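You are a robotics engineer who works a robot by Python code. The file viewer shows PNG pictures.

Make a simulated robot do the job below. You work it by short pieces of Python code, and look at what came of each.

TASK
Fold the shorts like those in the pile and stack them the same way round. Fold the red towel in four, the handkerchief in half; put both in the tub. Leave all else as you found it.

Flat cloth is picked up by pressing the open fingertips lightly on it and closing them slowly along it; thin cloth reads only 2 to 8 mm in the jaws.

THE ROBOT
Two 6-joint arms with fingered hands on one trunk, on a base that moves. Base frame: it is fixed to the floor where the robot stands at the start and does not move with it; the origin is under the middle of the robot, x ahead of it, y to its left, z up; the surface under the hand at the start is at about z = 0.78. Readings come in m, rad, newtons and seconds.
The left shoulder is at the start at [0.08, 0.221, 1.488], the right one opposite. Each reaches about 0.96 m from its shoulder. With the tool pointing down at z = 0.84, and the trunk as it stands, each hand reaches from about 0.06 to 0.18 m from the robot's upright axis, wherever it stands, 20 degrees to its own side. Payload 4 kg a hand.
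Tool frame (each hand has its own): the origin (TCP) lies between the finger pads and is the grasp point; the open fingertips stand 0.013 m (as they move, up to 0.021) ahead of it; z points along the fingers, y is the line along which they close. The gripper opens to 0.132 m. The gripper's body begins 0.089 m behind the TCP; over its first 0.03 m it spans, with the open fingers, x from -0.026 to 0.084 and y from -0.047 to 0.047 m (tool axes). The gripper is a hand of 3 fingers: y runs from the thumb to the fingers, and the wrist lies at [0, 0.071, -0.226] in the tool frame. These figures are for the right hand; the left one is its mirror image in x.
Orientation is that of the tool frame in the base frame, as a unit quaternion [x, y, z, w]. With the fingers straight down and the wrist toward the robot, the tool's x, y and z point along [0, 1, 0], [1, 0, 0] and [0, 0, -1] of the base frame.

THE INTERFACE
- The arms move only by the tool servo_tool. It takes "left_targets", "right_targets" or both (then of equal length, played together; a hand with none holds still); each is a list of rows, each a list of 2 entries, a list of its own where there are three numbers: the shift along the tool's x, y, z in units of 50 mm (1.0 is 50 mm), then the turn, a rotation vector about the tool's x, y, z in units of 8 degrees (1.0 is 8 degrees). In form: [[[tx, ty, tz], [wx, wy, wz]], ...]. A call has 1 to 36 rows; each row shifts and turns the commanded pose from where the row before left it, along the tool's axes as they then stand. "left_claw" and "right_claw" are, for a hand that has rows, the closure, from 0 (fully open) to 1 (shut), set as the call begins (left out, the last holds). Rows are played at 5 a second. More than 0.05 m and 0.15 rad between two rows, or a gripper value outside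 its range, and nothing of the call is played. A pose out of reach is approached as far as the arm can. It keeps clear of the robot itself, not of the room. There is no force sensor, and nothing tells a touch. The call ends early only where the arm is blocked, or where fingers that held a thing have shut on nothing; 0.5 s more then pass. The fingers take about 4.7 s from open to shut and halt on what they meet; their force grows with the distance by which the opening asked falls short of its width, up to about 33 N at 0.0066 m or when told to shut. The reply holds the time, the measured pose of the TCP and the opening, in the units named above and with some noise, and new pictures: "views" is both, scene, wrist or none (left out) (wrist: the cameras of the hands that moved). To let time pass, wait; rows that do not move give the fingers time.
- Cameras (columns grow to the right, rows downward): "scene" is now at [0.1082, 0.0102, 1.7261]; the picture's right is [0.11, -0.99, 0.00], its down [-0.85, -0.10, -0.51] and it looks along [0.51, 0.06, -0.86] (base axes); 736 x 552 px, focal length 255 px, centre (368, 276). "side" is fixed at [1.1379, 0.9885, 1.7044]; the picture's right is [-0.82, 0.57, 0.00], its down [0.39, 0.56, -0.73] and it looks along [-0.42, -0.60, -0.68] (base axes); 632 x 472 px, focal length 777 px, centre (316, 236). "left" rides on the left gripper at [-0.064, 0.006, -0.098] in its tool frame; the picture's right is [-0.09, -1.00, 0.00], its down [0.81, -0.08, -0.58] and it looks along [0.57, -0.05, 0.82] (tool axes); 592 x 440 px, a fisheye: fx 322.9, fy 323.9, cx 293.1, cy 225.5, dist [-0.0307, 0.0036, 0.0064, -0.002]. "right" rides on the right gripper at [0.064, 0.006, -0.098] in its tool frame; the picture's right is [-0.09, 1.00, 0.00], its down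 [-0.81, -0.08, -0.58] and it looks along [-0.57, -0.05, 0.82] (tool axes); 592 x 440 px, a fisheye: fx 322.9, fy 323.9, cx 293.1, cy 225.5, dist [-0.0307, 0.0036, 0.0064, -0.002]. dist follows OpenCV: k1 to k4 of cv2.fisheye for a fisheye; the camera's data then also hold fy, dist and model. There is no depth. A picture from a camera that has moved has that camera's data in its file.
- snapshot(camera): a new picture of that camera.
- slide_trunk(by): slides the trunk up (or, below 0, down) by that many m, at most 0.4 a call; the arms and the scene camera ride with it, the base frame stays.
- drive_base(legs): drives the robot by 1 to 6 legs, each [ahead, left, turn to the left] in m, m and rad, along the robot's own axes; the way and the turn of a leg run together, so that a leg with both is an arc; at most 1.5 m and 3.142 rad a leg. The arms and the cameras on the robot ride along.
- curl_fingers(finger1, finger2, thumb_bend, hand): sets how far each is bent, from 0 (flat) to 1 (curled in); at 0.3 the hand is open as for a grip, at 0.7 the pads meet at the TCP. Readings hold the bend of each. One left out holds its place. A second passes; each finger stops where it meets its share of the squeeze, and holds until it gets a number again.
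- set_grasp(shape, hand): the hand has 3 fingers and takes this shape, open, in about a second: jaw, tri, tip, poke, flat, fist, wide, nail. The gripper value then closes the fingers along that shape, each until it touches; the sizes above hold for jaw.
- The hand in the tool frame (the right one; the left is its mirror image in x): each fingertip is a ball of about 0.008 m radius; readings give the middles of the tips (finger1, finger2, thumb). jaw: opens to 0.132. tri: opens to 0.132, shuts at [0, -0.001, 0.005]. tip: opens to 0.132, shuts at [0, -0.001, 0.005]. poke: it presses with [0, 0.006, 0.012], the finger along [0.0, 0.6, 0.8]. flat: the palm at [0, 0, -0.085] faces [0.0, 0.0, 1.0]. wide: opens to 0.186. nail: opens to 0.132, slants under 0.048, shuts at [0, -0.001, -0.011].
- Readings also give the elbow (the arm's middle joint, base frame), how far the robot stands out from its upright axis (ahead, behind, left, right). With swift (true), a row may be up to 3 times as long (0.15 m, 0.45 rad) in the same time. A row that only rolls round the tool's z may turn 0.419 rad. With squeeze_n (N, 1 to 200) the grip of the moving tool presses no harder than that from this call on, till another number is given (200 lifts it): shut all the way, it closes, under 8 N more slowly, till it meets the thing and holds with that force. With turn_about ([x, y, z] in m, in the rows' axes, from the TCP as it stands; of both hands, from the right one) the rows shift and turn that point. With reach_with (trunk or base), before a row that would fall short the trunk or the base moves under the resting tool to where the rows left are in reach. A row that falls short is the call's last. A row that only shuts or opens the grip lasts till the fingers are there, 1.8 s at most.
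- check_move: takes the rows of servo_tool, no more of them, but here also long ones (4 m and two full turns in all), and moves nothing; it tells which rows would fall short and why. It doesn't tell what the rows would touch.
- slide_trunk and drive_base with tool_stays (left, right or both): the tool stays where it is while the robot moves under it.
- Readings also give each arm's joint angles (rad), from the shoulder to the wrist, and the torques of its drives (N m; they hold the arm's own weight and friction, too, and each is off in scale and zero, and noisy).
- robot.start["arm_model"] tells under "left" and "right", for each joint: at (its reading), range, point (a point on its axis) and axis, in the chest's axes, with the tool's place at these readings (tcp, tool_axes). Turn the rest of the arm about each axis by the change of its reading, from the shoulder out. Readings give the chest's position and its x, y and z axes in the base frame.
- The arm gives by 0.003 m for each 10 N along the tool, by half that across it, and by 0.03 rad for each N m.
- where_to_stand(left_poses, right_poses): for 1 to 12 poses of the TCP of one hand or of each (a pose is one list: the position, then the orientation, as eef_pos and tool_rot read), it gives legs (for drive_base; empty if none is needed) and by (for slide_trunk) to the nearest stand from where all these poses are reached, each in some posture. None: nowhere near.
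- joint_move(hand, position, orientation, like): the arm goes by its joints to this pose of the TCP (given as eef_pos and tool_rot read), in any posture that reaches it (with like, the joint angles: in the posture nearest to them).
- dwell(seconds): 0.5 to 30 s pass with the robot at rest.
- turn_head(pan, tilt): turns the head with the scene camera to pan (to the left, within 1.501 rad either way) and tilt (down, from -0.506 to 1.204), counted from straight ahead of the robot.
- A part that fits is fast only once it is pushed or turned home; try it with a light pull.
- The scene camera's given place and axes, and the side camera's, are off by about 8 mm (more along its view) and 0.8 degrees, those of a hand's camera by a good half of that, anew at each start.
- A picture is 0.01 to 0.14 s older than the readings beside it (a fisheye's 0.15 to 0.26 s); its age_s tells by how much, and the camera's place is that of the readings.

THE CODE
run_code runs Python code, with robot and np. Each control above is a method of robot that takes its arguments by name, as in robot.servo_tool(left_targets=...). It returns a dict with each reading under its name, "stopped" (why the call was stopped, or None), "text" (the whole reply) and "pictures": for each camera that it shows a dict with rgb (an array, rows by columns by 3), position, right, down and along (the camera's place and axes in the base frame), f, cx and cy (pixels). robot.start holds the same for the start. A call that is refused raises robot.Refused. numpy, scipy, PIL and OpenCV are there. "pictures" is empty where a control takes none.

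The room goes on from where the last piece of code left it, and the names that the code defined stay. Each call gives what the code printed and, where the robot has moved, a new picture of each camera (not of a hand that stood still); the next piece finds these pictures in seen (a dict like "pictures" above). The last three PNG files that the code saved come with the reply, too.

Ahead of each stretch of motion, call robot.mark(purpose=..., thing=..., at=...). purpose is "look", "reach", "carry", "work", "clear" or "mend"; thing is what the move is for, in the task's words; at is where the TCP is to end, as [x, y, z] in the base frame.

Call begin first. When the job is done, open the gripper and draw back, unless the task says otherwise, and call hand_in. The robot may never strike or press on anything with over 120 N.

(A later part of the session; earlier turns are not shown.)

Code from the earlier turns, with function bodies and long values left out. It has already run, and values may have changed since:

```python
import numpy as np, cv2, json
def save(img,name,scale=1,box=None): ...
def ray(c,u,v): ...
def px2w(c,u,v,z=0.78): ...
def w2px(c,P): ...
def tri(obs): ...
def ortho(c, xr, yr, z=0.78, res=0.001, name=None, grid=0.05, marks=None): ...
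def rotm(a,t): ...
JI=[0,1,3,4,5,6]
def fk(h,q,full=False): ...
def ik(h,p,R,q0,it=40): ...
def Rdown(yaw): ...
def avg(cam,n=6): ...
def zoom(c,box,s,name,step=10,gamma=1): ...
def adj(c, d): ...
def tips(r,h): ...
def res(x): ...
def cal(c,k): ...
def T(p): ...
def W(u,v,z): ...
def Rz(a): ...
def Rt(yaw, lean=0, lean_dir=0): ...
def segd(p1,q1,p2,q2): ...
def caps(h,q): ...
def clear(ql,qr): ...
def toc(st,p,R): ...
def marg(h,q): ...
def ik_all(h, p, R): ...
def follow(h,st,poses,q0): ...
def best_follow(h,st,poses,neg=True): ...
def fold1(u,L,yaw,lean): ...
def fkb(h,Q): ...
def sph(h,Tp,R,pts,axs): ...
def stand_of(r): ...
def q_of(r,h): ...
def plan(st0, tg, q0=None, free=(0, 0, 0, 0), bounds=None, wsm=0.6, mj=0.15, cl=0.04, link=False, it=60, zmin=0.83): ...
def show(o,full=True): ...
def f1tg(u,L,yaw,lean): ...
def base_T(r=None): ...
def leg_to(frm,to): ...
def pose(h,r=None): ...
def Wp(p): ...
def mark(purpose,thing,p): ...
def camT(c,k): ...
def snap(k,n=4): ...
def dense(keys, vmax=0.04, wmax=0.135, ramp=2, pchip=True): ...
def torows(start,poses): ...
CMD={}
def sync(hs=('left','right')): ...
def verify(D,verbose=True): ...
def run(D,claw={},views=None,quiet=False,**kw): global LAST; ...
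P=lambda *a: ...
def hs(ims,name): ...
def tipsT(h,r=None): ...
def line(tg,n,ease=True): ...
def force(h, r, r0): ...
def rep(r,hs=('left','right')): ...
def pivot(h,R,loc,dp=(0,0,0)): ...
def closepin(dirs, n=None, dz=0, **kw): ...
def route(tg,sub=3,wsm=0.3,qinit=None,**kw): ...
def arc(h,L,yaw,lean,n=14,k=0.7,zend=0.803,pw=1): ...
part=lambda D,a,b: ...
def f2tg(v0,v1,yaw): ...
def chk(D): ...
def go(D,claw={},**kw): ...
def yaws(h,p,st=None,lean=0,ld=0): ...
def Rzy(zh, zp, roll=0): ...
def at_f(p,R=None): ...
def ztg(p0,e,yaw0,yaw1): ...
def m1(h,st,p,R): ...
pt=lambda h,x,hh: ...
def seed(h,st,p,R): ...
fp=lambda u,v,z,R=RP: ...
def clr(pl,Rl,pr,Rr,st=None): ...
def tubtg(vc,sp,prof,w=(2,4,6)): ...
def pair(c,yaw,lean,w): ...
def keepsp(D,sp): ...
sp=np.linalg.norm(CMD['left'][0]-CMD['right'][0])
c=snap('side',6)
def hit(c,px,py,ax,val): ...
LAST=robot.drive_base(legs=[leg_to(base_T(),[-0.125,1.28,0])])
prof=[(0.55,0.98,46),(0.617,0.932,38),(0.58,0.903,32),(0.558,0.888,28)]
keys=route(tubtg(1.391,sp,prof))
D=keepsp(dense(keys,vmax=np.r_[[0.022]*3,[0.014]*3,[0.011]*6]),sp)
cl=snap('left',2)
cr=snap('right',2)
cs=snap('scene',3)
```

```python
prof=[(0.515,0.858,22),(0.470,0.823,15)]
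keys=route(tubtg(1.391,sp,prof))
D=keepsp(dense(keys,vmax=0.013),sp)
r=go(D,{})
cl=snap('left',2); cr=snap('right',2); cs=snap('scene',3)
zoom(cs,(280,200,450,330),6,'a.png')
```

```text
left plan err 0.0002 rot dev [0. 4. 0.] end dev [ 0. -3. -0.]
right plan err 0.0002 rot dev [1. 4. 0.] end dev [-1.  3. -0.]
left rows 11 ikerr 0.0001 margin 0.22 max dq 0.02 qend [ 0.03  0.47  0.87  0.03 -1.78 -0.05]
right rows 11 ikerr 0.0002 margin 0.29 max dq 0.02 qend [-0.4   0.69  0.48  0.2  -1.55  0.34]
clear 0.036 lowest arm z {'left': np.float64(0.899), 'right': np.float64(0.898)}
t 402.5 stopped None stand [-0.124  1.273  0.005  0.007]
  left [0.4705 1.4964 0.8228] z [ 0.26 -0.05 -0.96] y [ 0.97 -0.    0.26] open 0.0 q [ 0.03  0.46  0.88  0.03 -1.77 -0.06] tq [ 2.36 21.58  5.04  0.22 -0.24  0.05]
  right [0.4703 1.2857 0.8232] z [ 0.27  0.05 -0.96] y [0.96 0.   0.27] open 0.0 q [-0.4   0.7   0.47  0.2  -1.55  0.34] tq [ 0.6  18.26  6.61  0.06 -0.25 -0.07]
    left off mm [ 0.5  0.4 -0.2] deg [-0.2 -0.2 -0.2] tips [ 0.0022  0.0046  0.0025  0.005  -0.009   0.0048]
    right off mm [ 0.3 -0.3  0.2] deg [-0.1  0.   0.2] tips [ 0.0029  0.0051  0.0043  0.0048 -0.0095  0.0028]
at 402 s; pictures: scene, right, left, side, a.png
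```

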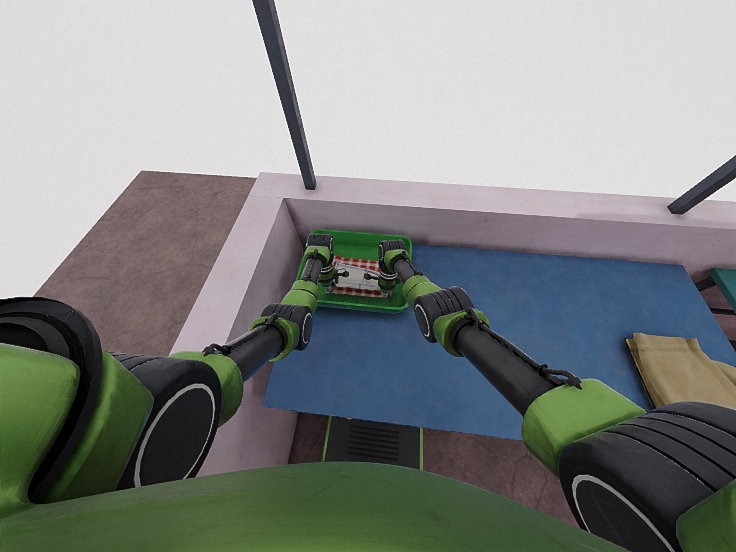

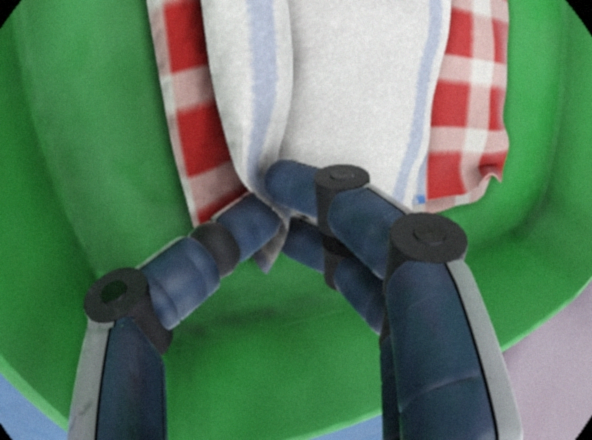

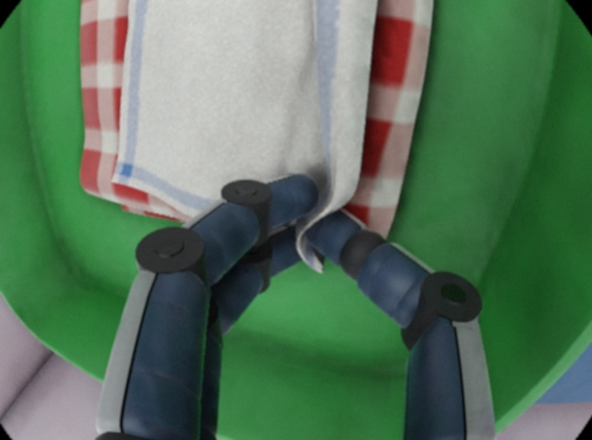

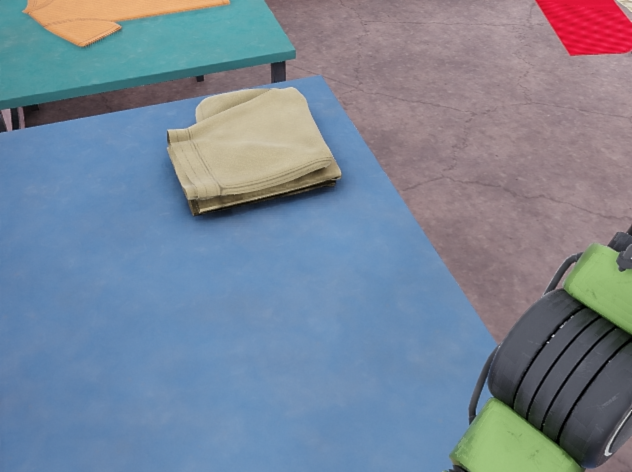

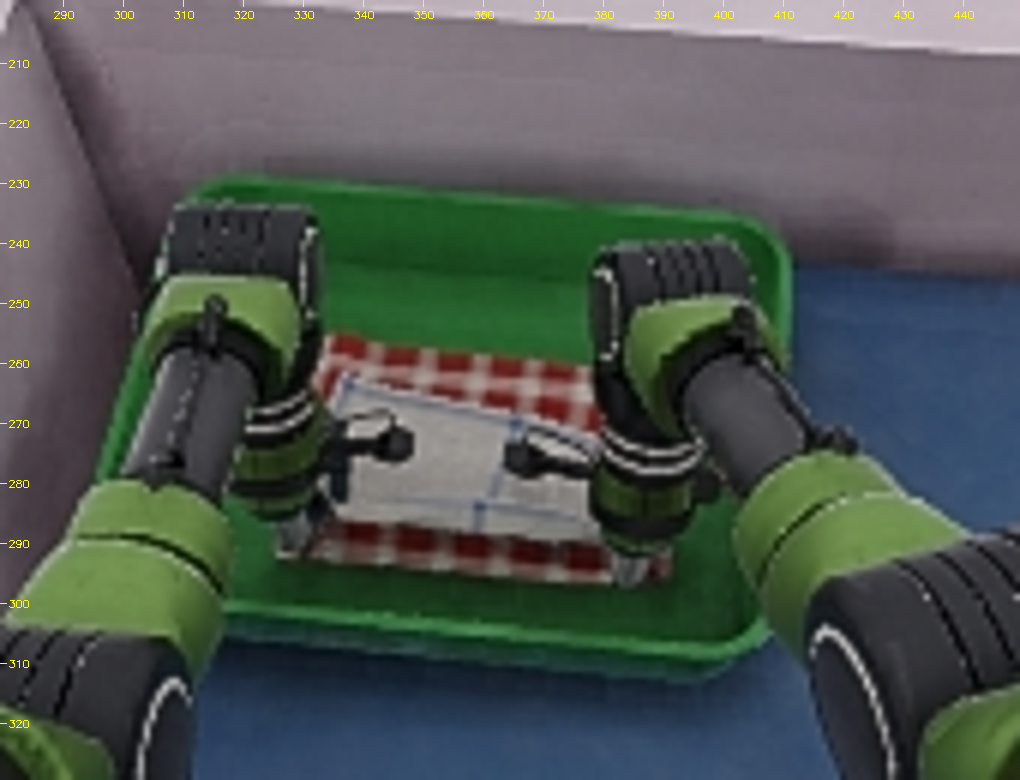

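```python
pL=np.array([0.4502,0.7065,0.9994]); RL=Rt(0,45,0)
for px in [(215,259),(217,266),(242,227),(262,235)]:
    k=hit(c,*px,1,0.7065+0.003); print(px,k,(RL.T@(k-pL)).round(3))
for px in [(330,301.3),(350,302.8),(380,305.5)]: print(px,px2w(cs,*px,0.862).round(3))
print(hit(cl,505,380,2,0.862),hit(cr,60,436,2,0.862))
i1=ortho(cl,(0.33,0.65),(1.38,1.60),0.80,0.0005); i2=ortho(cr,(0.33,0.65),(1.19,1.41),0.80,0.0005); hs([i1,i2],'a.png')
```

```text
(215, 259) [0.391 0.709 0.991] [ 0.002 -0.048 -0.036]
(217, 266) [0.389 0.71  0.977] [ 0.003 -0.059 -0.027]
(242, 227) [0.352 0.71  1.035] [ 0.003 -0.044 -0.095]
(262, 235) [0.327 0.709 1.014] [ 0.002 -0.077 -0.097]
(330, 301.3) [0.364 1.483 0.862]
(350, 302.8) [0.366 1.407 0.862]
(380, 305.5) [0.367 1.295 0.862]
[0.386 1.514 0.862] [0.349 1.223 0.862]
at 402 s; pictures: a.png
```

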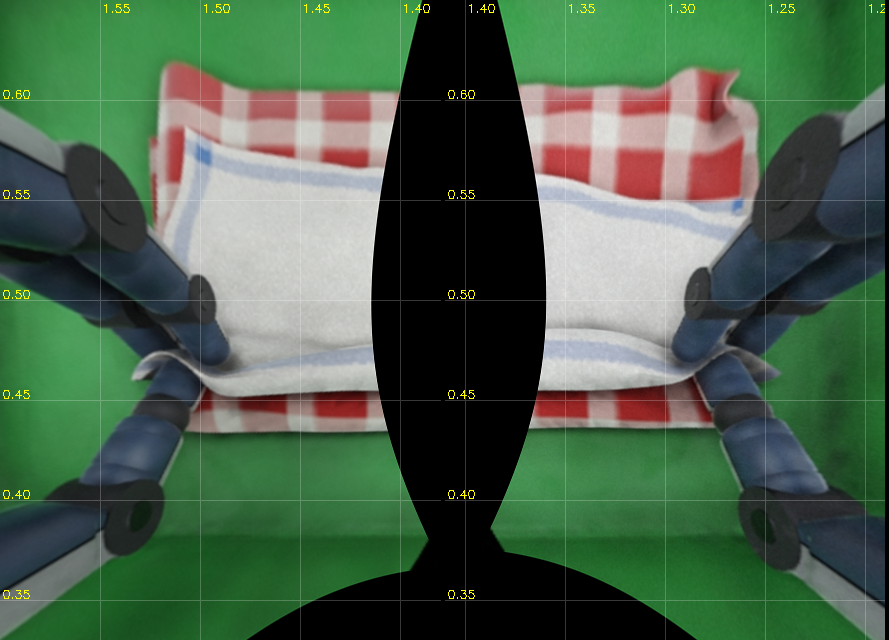

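```python
cs=snap('scene',10); cl=snap('left',4); cr=snap('right',4)
zoom(cs,(325,255,395,300),14,'a.png',step=5)
for px in [(359.3,283.3),(359,288),(359.5,281.5)]: print(px,[hit(cs,*px,2,z)[[0,2]] for z in (0.80,0.815,0.83,0.845)])
for px in [(325,5),(315,5),(378,5)]: print('L',px,[hit(cl,*px,2,z) for z in (0.81,0.825,0.84)])
for px in [(260,5),(288,5),(202,5)]: print('R',px,[hit(cr,*px,2,z) for z in (0.81,0.825,0.84)])
zoom(cl,(250,0,440,290),3,'b.png',gamma=1.5); zoom(cr,(170,0,360,290),3,'c.png',gamma=1.5)
```

```text
(359.3, 283.3) [array([0.486, 0.8  ]), array([0.478, 0.815]), array([0.47, 0.83]), array([0.462, 0.845])]
(359, 288) [array([0.464, 0.8  ]), array([0.456, 0.815]), array([0.448, 0.83 ]), array([0.441, 0.845])]
(359.5, 281.5) [array([0.495, 0.8  ]), array([0.487, 0.815]), array([0.478, 0.83 ]), array([0.47 , 0.845])]
L (325, 5) [array([0.472, 1.417, 0.81 ]), array([0.469, 1.419, 0.825]), array([0.466, 1.421, 0.84 ])]
L (315, 5) [array([0.475, 1.417, 0.81 ]), array([0.472, 1.42 , 0.825]), array([0.469, 1.422, 0.84 ])]
L (378, 5) [array([0.454, 1.415, 0.81 ]), array([0.454, 1.417, 0.825]), array([0.453, 1.42 , 0.84 ])]
R (260, 5) [array([0.474, 1.357, 0.81 ]), array([0.471, 1.355, 0.825]), array([0.468, 1.353, 0.84 ])]
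R (288, 5) [array([0.483, 1.356, 0.81 ]), array([0.479, 1.354, 0.825]), array([0.475, 1.352, 0.84 ])]
R (202, 5) [array([0.455, 1.36 , 0.81 ]), array([0.455, 1.358, 0.825]), array([0.455, 1.355, 0.84 ])]
at 402 s; pictures: a.png, b.png, c.png
```

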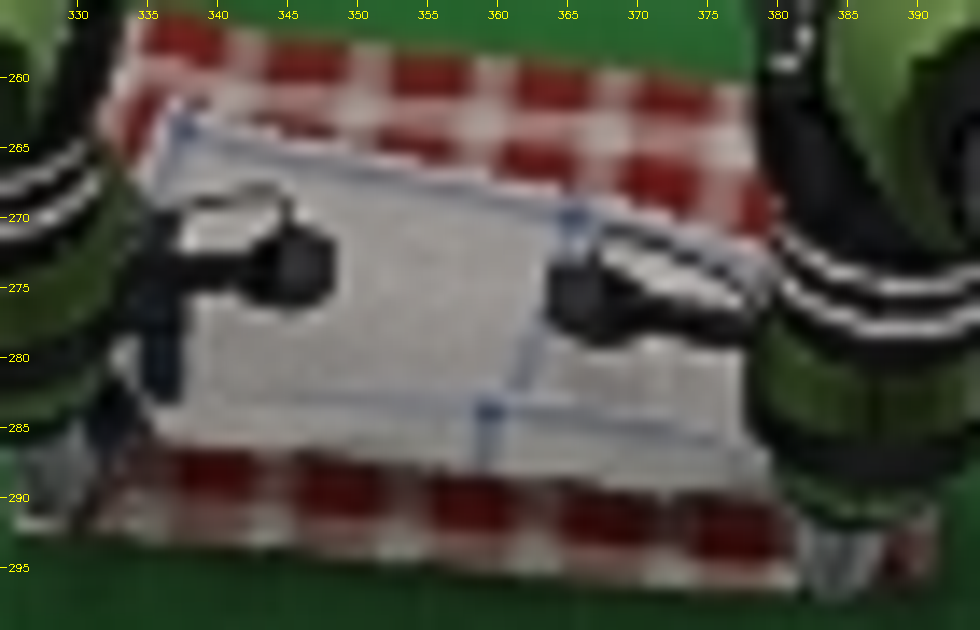

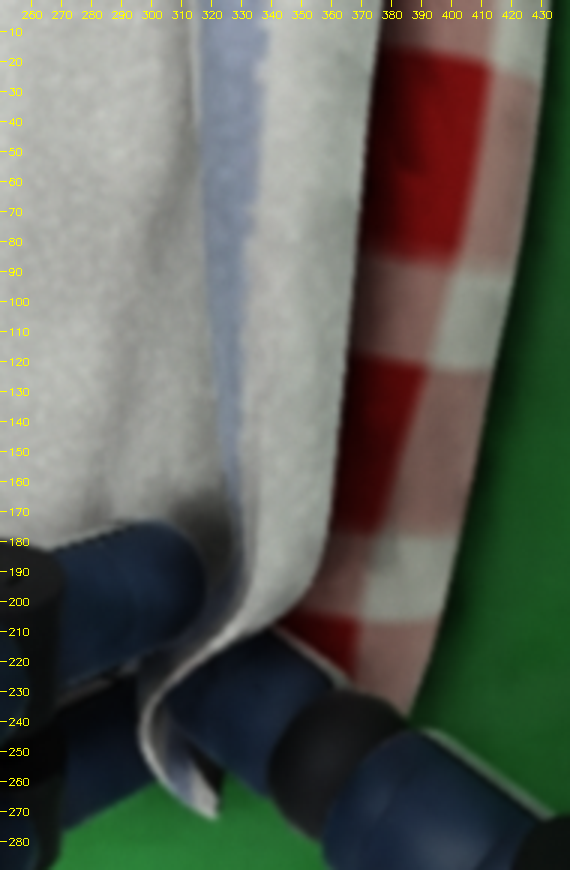

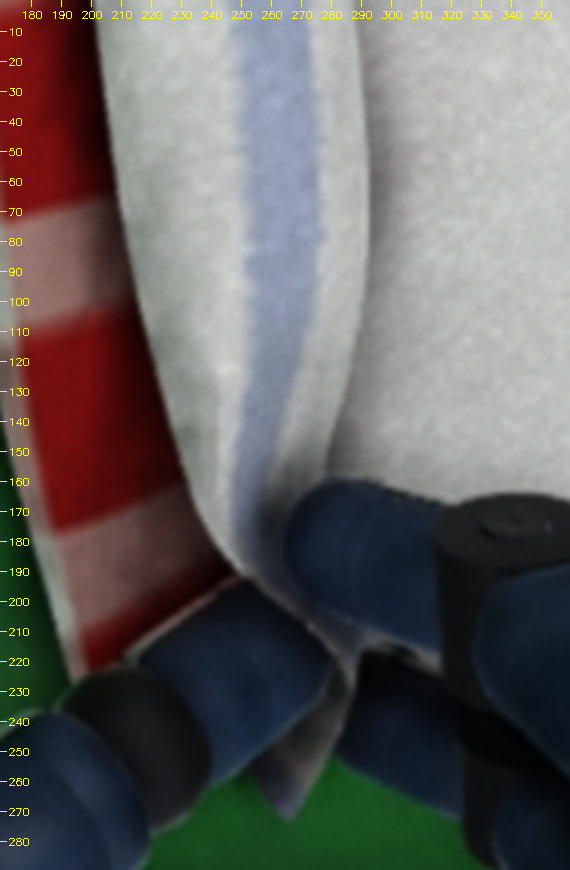

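```python
mark('mend','handkerchief',P(0.508,1.391,0.83))
sp2=sp+0.003
prof=[(0.495,0.872,26),(0.545,0.932,36),(0.61,0.95,42),(0.648,0.932,42),(0.617,0.904,38),(0.578,0.870,35),(0.538,0.842,35),(0.510,0.831,37)]
keys=route(tubtg(1.391,sp2,prof))
D=keepsp(dense(keys,vmax=np.r_[[0.02]*9,[0.014]*3,[0.012]*12]),sp2)
r=go(D,{})
cl=snap('left',2); cr=snap('right',2); cs=snap('scene',6)
zoom(cs,(315,245,405,305),11,'a.png',step=5)
i1=ortho(cl,(0.36,0.68),(1.38,1.60),0.80,0.0005); i2=ortho(cr,(0.36,0.68),(1.19,1.41),0.80,0.0005); hs([i1,i2],'b.png')
```

```text
left plan err 0.0002 rot dev [1. 3. 0.] end dev [ 1. -0. -0.]
right plan err 0.0011 rot dev [53. 19. 26.] end dev [-29.  -6.  -1.]
left rows 47 ikerr 0.0002 margin 0.45 max dq 0.13 qend [ 0.01  0.31  1.11  0.01 -1.48 -0.02]
right rows 47 ikerr 0.1523 margin 0.00 max dq 1.01 qend [-0.59  0.32  0.87 -0.42 -0.91  0.85]
clear 0.036 lowest arm z {'left': np.float64(0.886), 'right': np.float64(0.784)}
check: right hand would fall short: row 30, 32 (row 30: joint 6 at its end (1 is at the shoulder); short by 0.002 m and 0.07 rad; another posture of the arm reaches the last pose; with reach_with the robot looks for a place from which the rows are in reach)
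left fingertips at the last pose, as now bent (base frame): [[1.173, 1.049, 0.828], [1.18, 1.072, 0.827], [1.167, 1.063, 0.822]]
right fingertips at the last pose, as now bent (base frame): [[1.123, 0.867, 0.831], [1.114, 0.844, 0.834], [1.111, 0.857, 0.822]]
Traceback (most recent call last):
  File "code190", line 6, in <module>
    r=go(D,{})
  File "code35", line 10, in go
    if not chk(D): raise RuntimeError('not in reach')
                   ^^^^^^^^^^^^^^^^^^^^^^^^^^^^^^^^^^
RuntimeError: not in reach
at 402 s; pictures: scene, side
```

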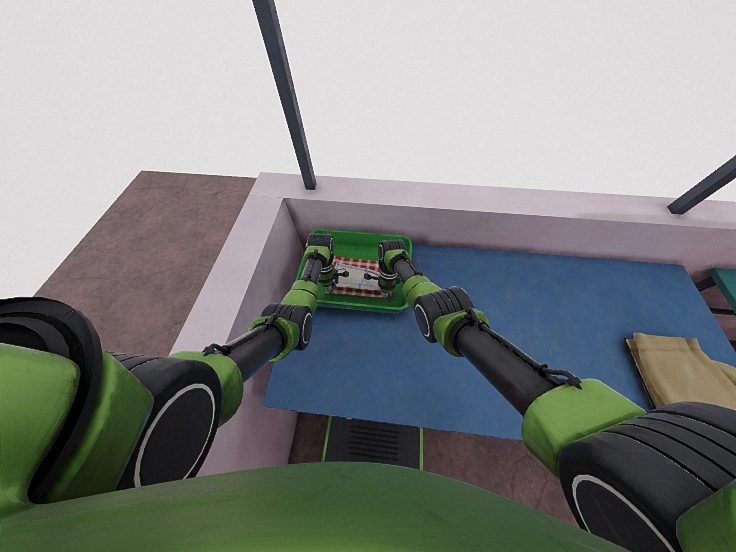

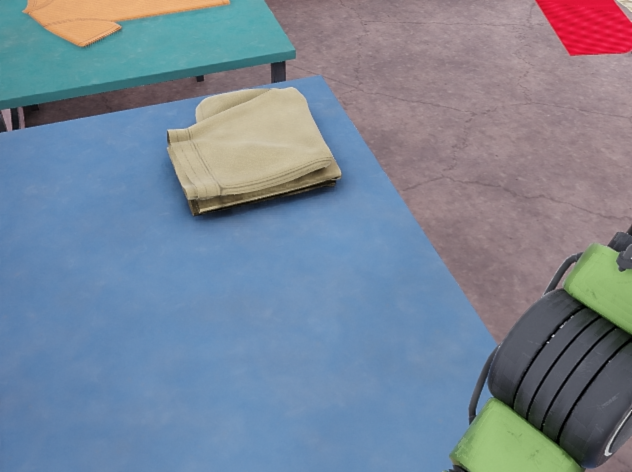

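```python
prof=[(0.495,0.872,26),(0.545,0.932,37),(0.605,0.95,45),(0.645,0.932,48),(0.616,0.904,43),(0.578,0.870,38),(0.538,0.842,36),(0.510,0.831,37)]
def kk(h,s,prof,vc,sp):
    side=Rt(0,15,0).T@CMD[h][1]
    return [CMD[h]]+[(P(u,vc+s*sp/2,z),Rt(0,l,0)@side) for u,z,l in prof]
keys={'left':kk('left',1,prof,1.391,sp2),'right':kk('right',-1,prof,1.391,sp2)}
D=keepsp(dense(keys,vmax=np.r_[[0.02]*3,[0.014],[0.012]*4]),sp2)
Q=verify(D); print(chk(D)); print(Q['right'][:,JI].round(2)[::3])
```

```text
left rows 30 ikerr 0.0002 margin 0.27 max dq 0.11 qend [ 0.03  0.3   1.11  0.04 -1.47 -0.07]
right rows 30 ikerr 0.0002 margin 0.35 max dq 0.17 qend [-0.44  0.47  0.85  0.05 -1.34  0.39]
clear 0.038 lowest arm z {'left': np.float64(0.885), 'right': np.float64(0.884)}
True
[[-0.4   0.67  0.54  0.19 -1.58  0.34]
 [-0.41  0.51  0.95  0.13 -1.66  0.38]
 [-0.41  0.5   1.09  0.07 -1.65  0.38]
 [-0.4   0.57  1.01  0.02 -1.52  0.36]
 [-0.37  0.71  0.72 -0.01 -1.3   0.34]
 [-0.37  0.78  0.53 -0.   -1.2   0.34]
 [-0.38  0.73  0.57  0.02 -1.25  0.34]
 [-0.39  0.69  0.58  0.05 -1.28  0.34]
 [-0.4   0.62  0.66  0.06 -1.31  0.36]
 [-0.43  0.51  0.79  0.06 -1.34  0.38]]
at 402 s; pictures: scene, side
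```

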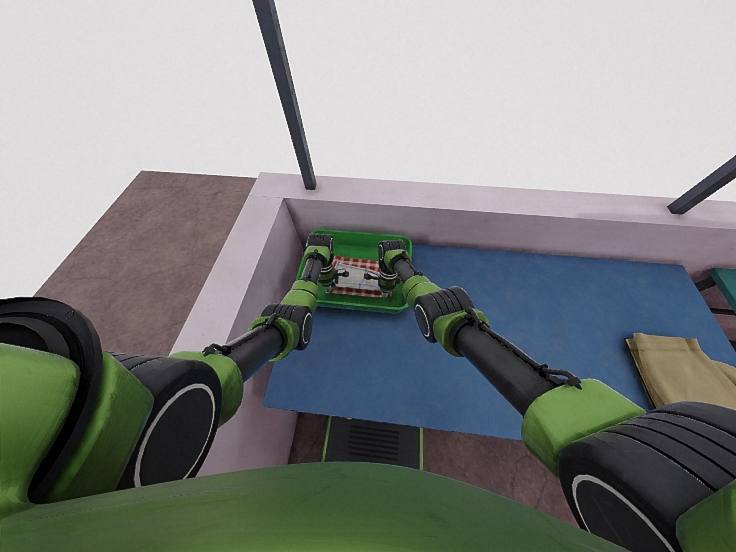

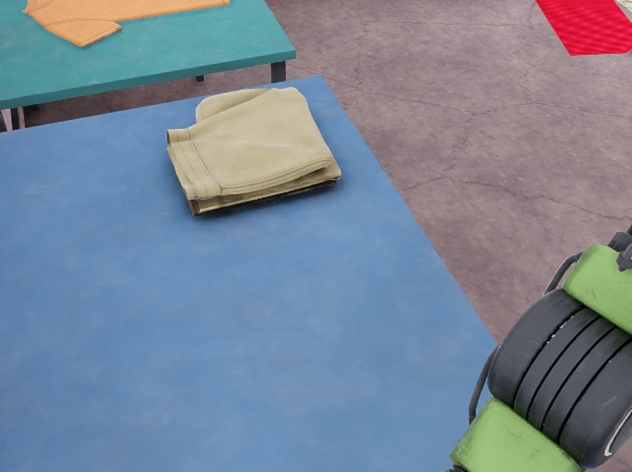

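```python
r=go(D,{})
cl=snap('left',2); cr=snap('right',2); cs=snap('scene',6)
zoom(cs,(315,245,405,305),11,'a.png',step=5)
i1=ortho(cl,(0.36,0.68),(1.38,1.60),0.80,0.0005); i2=ortho(cr,(0.36,0.68),(1.19,1.41),0.80,0.0005); hs([i1,i2],'b.png')
```

```text
left rows 30 ikerr 0.0002 margin 0.27 max dq 0.11 qend [ 0.03  0.3   1.11  0.04 -1.47 -0.07]
right rows 30 ikerr 0.0002 margin 0.35 max dq 0.17 qend [-0.44  0.47  0.85  0.05 -1.34  0.39]
clear 0.038 lowest arm z {'left': np.float64(0.885), 'right': np.float64(0.884)}
t 409.7 stopped None stand [-0.124  1.273  0.005  0.007]
  left [0.5103 1.4979 0.8305] z [ 0.6  -0.06 -0.8 ] y [ 0.8 -0.   0.6] open 0.0 q [ 0.04  0.3   1.11  0.04 -1.46 -0.08] tq [ 2.65 18.93  5.44  0.26  0.06  0.13]
  right [0.5105 1.2848 0.8312] z [ 0.61  0.05 -0.79] y [0.79 0.   0.61] open 0.0 q [-0.44  0.47  0.85  0.05 -1.34  0.39] tq [ 0.1  16.17  7.56 -0.1   0.34 -0.14]
    left off mm [ 0.3  0.4 -0.5] deg [-0.2 -0.1 -0.2] tips [ 0.0022  0.0046  0.0025  0.005  -0.009   0.0048]
    right off mm [0.5 0.3 0.2] deg [-0.1  0.2 -0. ] tips [ 0.0029  0.0051  0.0043  0.0048 -0.0095  0.0028]
at 410 s; pictures: scene, right, left, side, a.png, b.png
```

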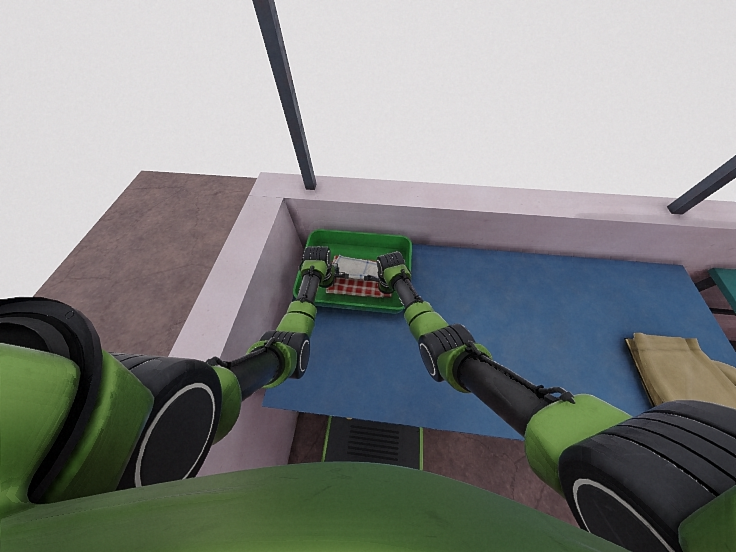

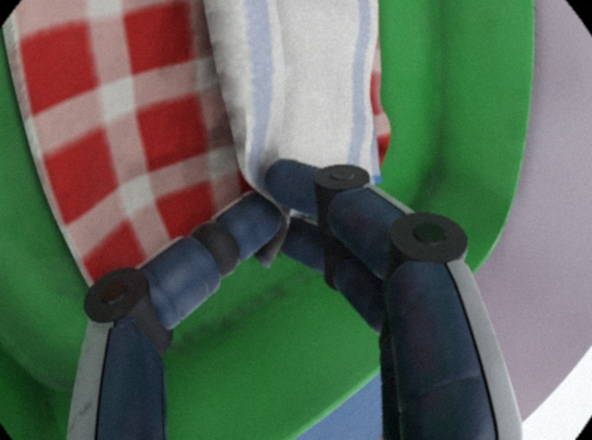

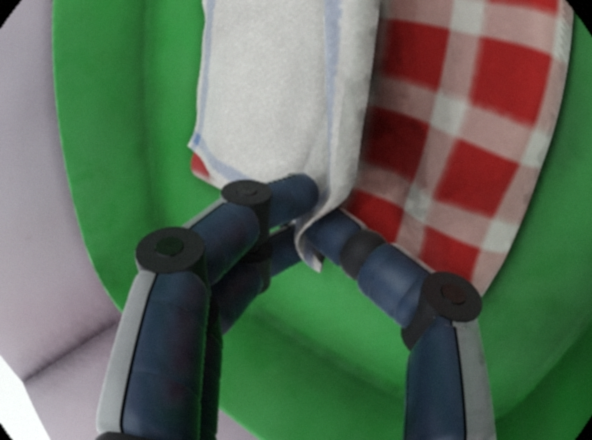

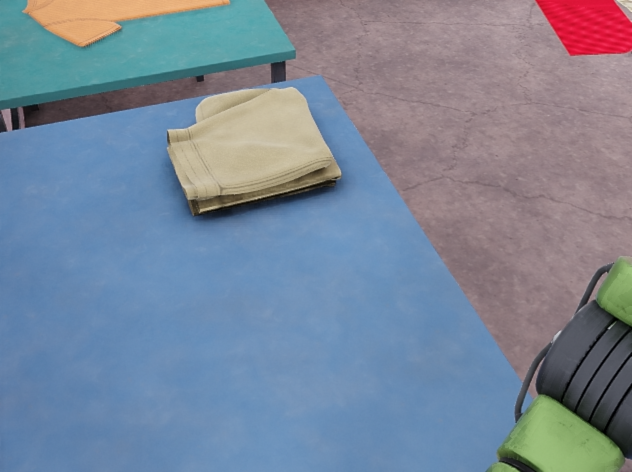

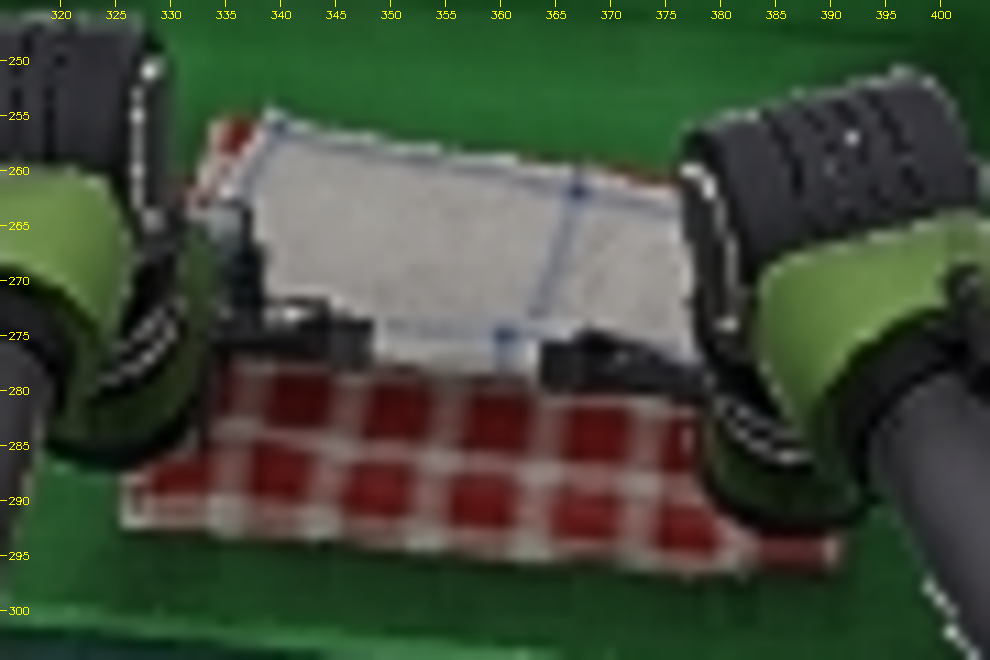

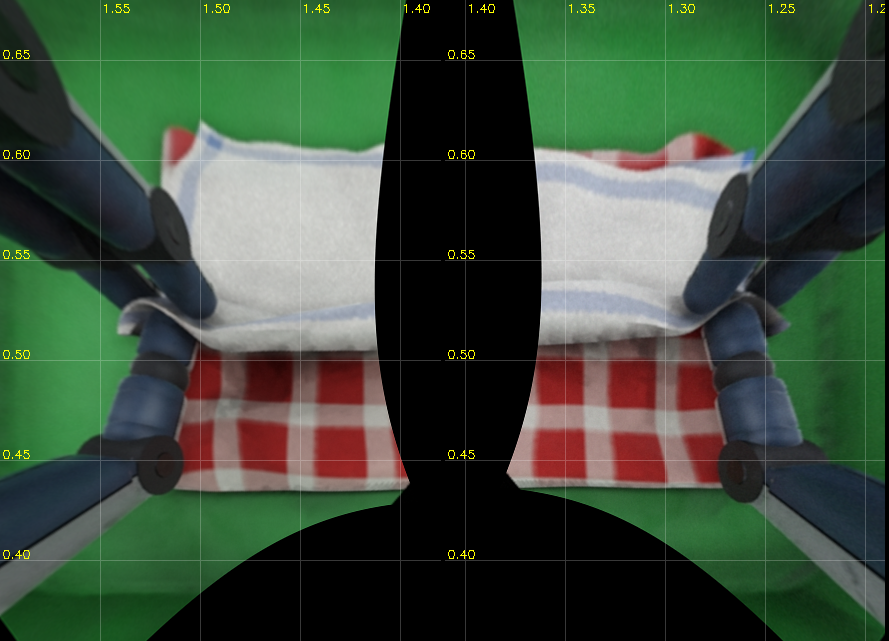

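```python
mark('clear','handkerchief',P(0.42,1.391,0.97))
def kk2(h,s,prof,vc,sp,l0):
    side=Rt(0,l0,0).T@CMD[h][1]
    return [CMD[h]]+[(P(u,vc+s*sp/2,z),Rt(0,l,0)@side) for u,z,l in prof]
prof=[(0.495,0.829,30),(0.463,0.826,20)]
keys={'left':kk2('left',1,prof,1.391,sp2,37),'right':kk2('right',-1,prof,1.391,sp2,37)}
D=dense(keys,vmax=np.r_[0.005,0.009])
r=go(D,{'left':0.825,'right':0.825})
cl=snap('left',2); cr=snap('right',2); cs=snap('scene',6)
zoom(cs,(315,245,405,305),11,'a.png',step=5)
```

```text
left rows 9 ikerr 0.0002 margin 0.24 max dq 0.04 qend [ 0.03  0.36  1.04  0.03 -1.76 -0.06]
right rows 9 ikerr 0.0001 margin 0.41 max dq 0.04 qend [-0.42  0.54  0.76  0.17 -1.6   0.37]
clear 0.038 lowest arm z {'left': np.float64(0.886), 'right': np.float64(0.884)}
t 411.9 stopped None stand [-0.124  1.273  0.005  0.007]
  left [0.4635 1.4978 0.8261] z [ 0.34 -0.06 -0.94] y [ 0.94 -0.    0.34] open 0.0241 q [ 0.03  0.36  1.04  0.03 -1.76 -0.06] tq [ 2.7  18.85  5.26  0.33 -0.13  0.  ]
  right [0.4634 1.2846 0.8262] z [ 0.35  0.04 -0.94] y [0.94 0.   0.35] open 0.0248 q [-0.42  0.54  0.76  0.17 -1.6   0.38] tq [ 0.26 16.98  6.82  0.08 -0.15 -0.15]
    left off mm [0.5 0.3 0.1] deg [-0.2  0.2 -0.2] tips [ 0.0202  0.0052  0.0204  0.0039 -0.0207  0.0044]
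    right off mm [0.4 0.1 0.2] deg [-0.4  0.2  0.1] tips [ 0.0192  0.0049  0.0199  0.0051 -0.0215  0.0037]
at 412 s; pictures: scene, right, left, side, a.png
```

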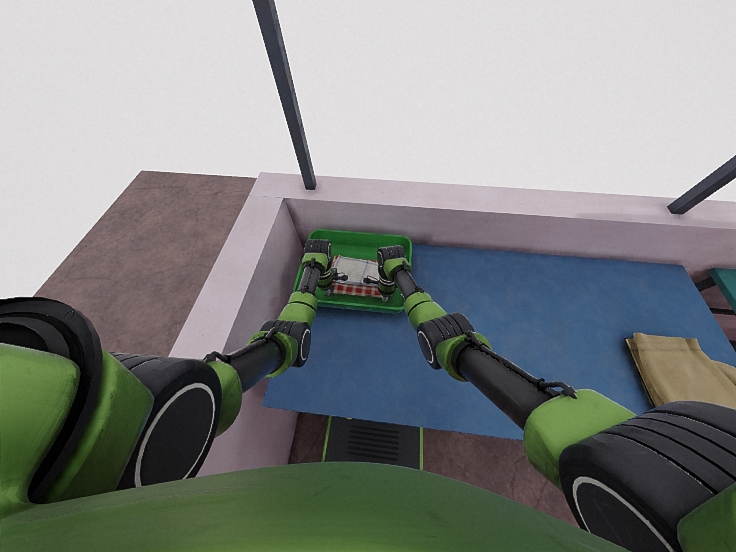

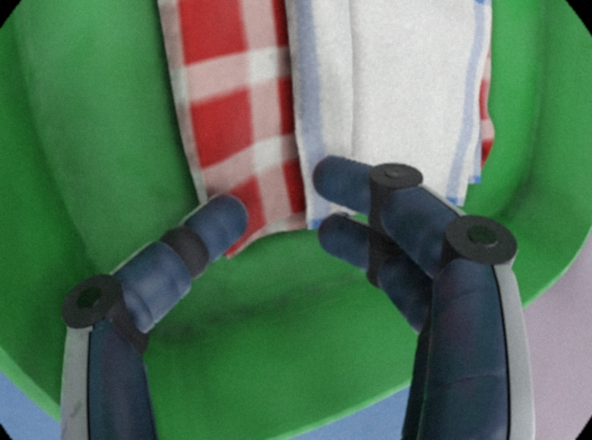

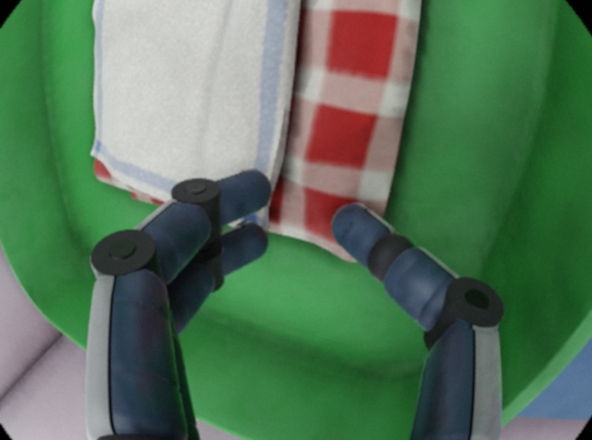

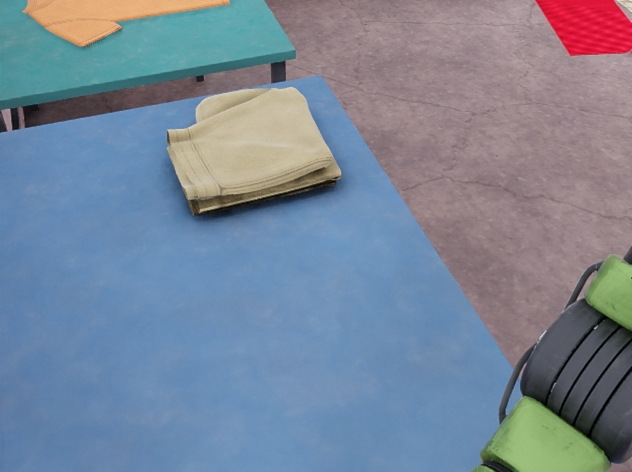

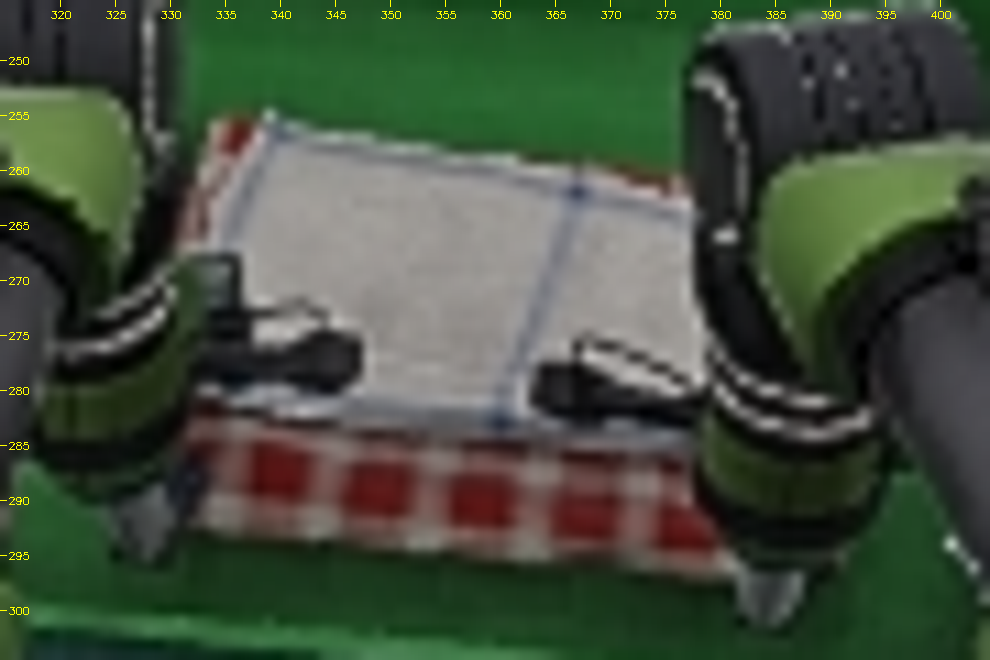

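```python
tg={'left':[(P(0.466,1.497,0.89),Rt(0,26,0),(2,4,6)),(P(0.42,1.50,0.985),Rt(0,46,0),(1,3,4)),(P(0.31,1.50,1.06),Rt(0,64,0),(1,3,4))],
    'right':[(P(0.466,1.284,0.89),Rt(0,26,0),(2,4,6)),(P(0.42,1.265,0.985),Rt(0,46,0),(1,3,4)),(P(0.31,1.20,1.06),Rt(0,64,0),(1,3,4))]}
keys=route(tg); D=dense(keys,vmax=0.022)
Q=verify(D); print(chk(D), len(D['left']))
for h in D: print(np.array([np.r_[p,R[:,2]] for p,R in D[h]]).round(2)[::3])
```

```text
left plan err 0.0001 rot dev [18.  4.  0.] end dev [-18.   4.   0.]
right plan err 0.0005 rot dev [ 8. 19.  8.] end dev [-8.  6.  1.]
left rows 18 ikerr 0.0001 margin 0.09 max dq 0.22 qend [-0.06 -0.66  2.31 -0.12 -0.93  0.15]
right rows 18 ikerr 0.0001 margin 0.11 max dq 0.16 qend [-0.64 -0.47  2.31 -0.24 -1.33  0.55]
clear 0.036 lowest arm z {'left': np.float64(0.903), 'right': np.float64(0.901)}
True 18
[[ 0.46  1.5   0.83  0.35 -0.05 -0.94]
 [ 0.47  1.5   0.89  0.45 -0.04 -0.89]
 [ 0.44  1.5   0.95  0.62 -0.01 -0.79]
 [ 0.41  1.5   1.    0.75  0.   -0.66]
 [ 0.36  1.5   1.03  0.84  0.01 -0.55]
 [ 0.32  1.5   1.05  0.96  0.05 -0.26]]
[[ 0.46  1.28  0.83  0.36  0.05 -0.93]
 [ 0.47  1.28  0.89  0.44  0.04 -0.9 ]
 [ 0.44  1.27  0.95  0.61  0.01 -0.79]
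 [ 0.41  1.26  1.    0.72  0.02 -0.7 ]
 [ 0.36  1.23  1.03  0.77  0.22 -0.6 ]
 [ 0.32  1.21  1.05  0.9   0.18 -0.39]]
at 412 s; pictures: scene, side
```

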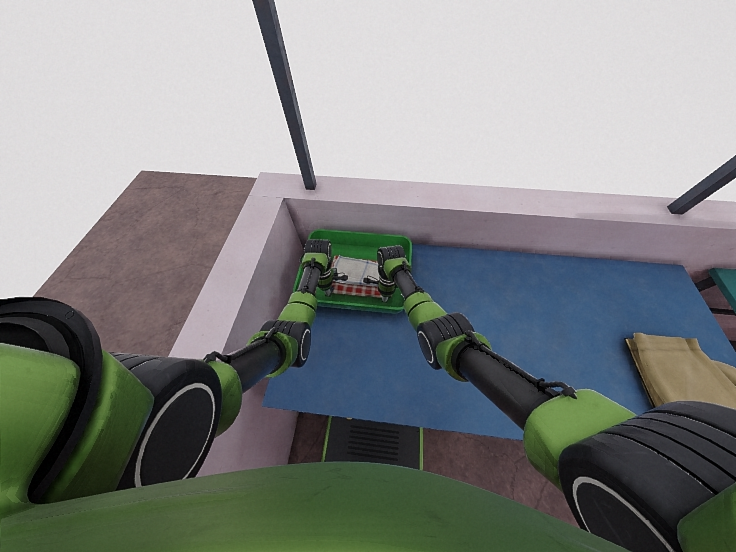

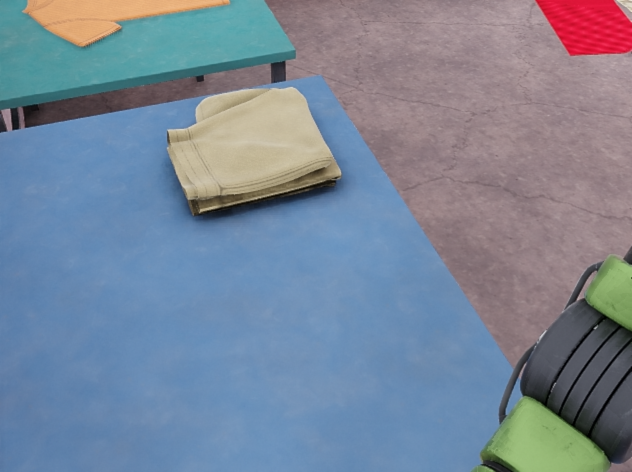

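```python
mark('clear','handkerchief',P(0.36,1.35,1.04))
tg={'left':[(P(0.466,1.497,0.89),Rt(0,26,0),(2,4,6)),(P(0.43,1.50,0.975),Rt(0,44,0),(1,3,4)),(P(0.36,1.50,1.04),Rt(0,62,0),(1,3,4))],
    'right':[(P(0.466,1.284,0.89),Rt(0,26,0),(2,4,6)),(P(0.43,1.265,0.975),Rt(0,44,0),(1,3,4)),(P(0.36,1.20,1.04),Rt(0,62,0),(1,3,4))]}
keys=route(tg); D=dense(keys,vmax=0.018)
r=go(D,{'left':0,'right':0})
cl=snap('left',4); cr=snap('right',4); cs=snap('scene',8)
zoom(cs,(285,220,425,320),7,'a.png',step=10)
i1=ortho(cl,(0.36,0.72),(1.2,1.62),0.80,0.0007); i2=ortho(cr,(0.36,0.72),(1.2,1.62),0.80,0.0007); hs([i1,i2],'b.png')
```

```text
left plan err 0.0001 rot dev [1. 2. 0.] end dev [ 1. -0. -0.]
right plan err 0.0002 rot dev [9. 4. 4.] end dev [3. 4. 1.]
left rows 18 ikerr 0.0000 margin 0.14 max dq 0.11 qend [ 0.03 -0.33  2.27  0.01 -1.58 -0.03]
right rows 18 ikerr 0.0001 margin 0.16 max dq 0.13 qend [-0.48 -0.22  2.2  -0.09 -1.66  0.41]
clear 0.036 lowest arm z {'left': np.float64(0.902), 'right': np.float64(0.9)}
t 416.8 stopped None stand [-0.127  1.272  0.005  0.007]
  left [0.3606 1.5001 1.0402] z [ 0.87 -0.   -0.49] y [ 0.49 -0.    0.87] open 0.131 q [ 0.03 -0.33  2.26  0.01 -1.58 -0.03] tq [2.84 3.41 6.37 0.25 0.33 0.06]
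  right [0.3603 1.2006 1.04  ] z [ 0.85  0.07 -0.52] y [ 0.52 -0.01  0.85] open 0.1303 q [-0.48 -0.22  2.19 -0.09 -1.65  0.42] tq [ 0.43  3.76  7.75 -0.24  0.63 -0.1 ]
    left off mm [0.6 0.1 0.2] deg [ 0.   0.3 -0.1] tips [ 0.0741  0.0049  0.0744  0.0049 -0.0751  0.0037]
    right off mm [0.3 0.6 0. ] deg [ 0.1 -0.  -0.1] tips [ 0.0741  0.0052  0.0739  0.0055 -0.0749  0.0035]
at 417 s; pictures: scene, right, left, side, a.png, b.png
```

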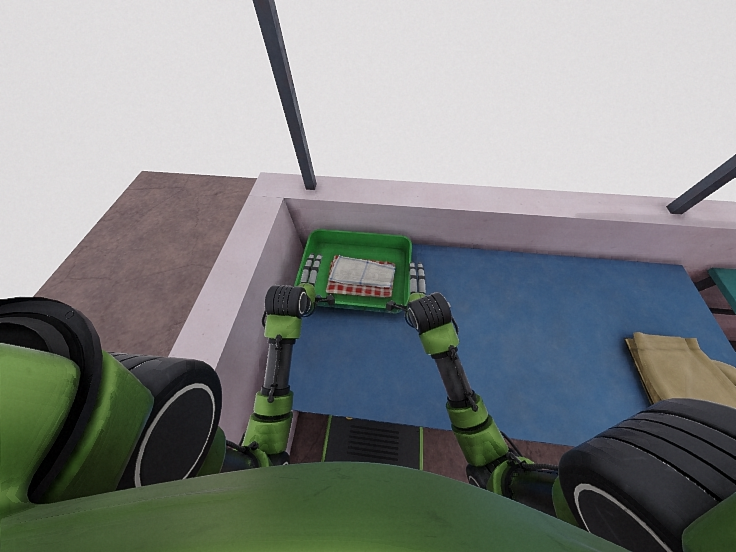

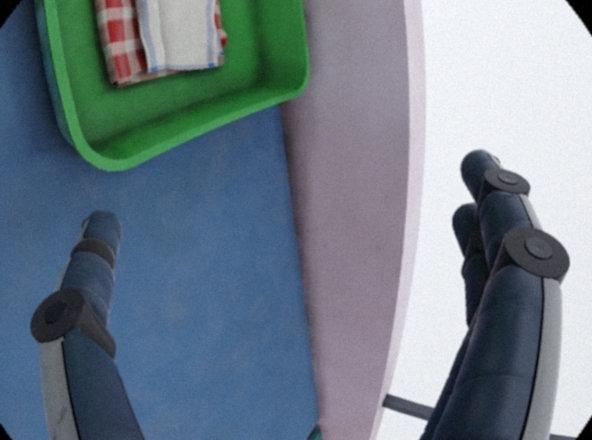

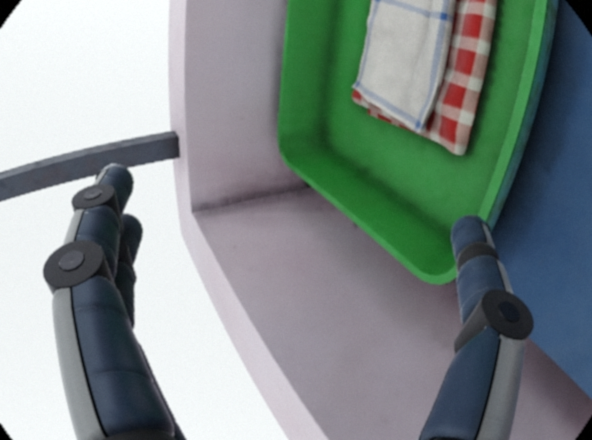

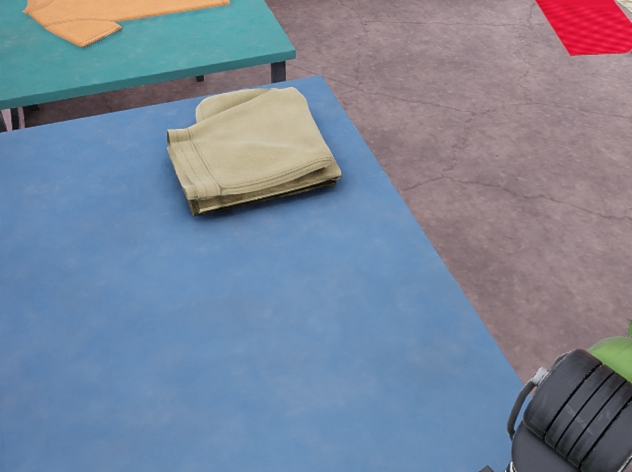

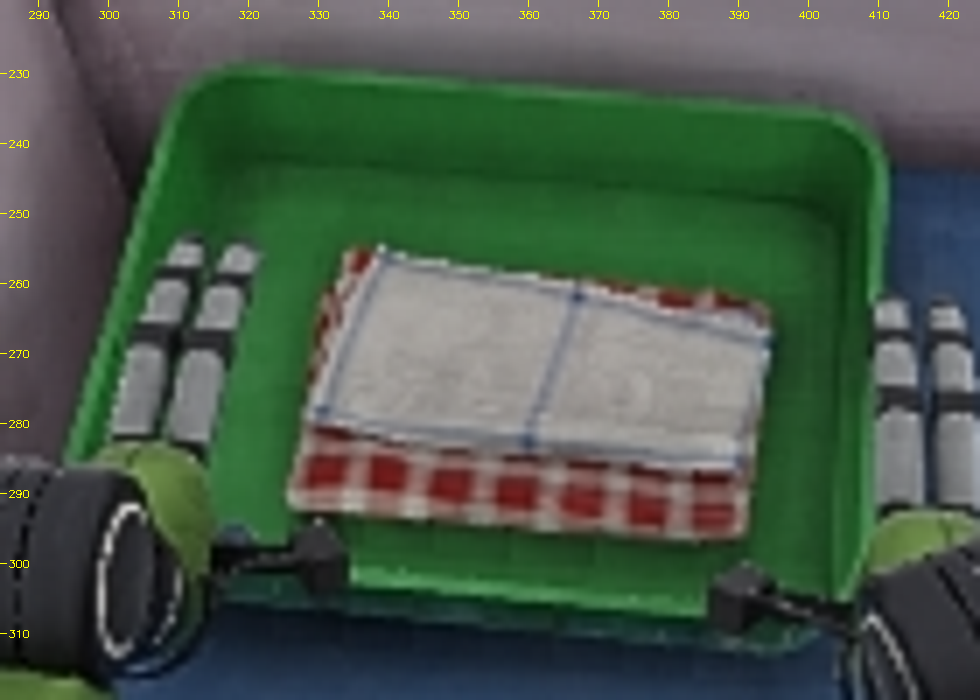

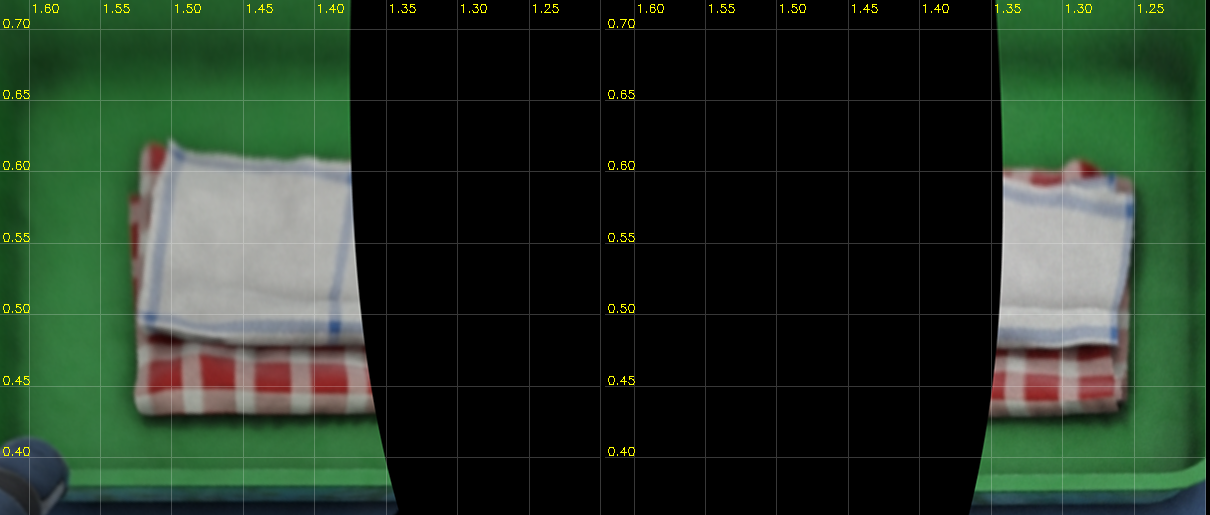

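```python
cr=snap('right',10); cl=snap('left',10)
zoom(cr,(90,0,240,100),7,'a.png',gamma=1.6)
zoom(cl,(340,0,500,160),6,'b.png',gamma=1.6)
c=snap('side',6); zoom(c,(150,70,360,230),5,'c.png')
```

```text
at 417 s; pictures: a.png, b.png, c.png
```

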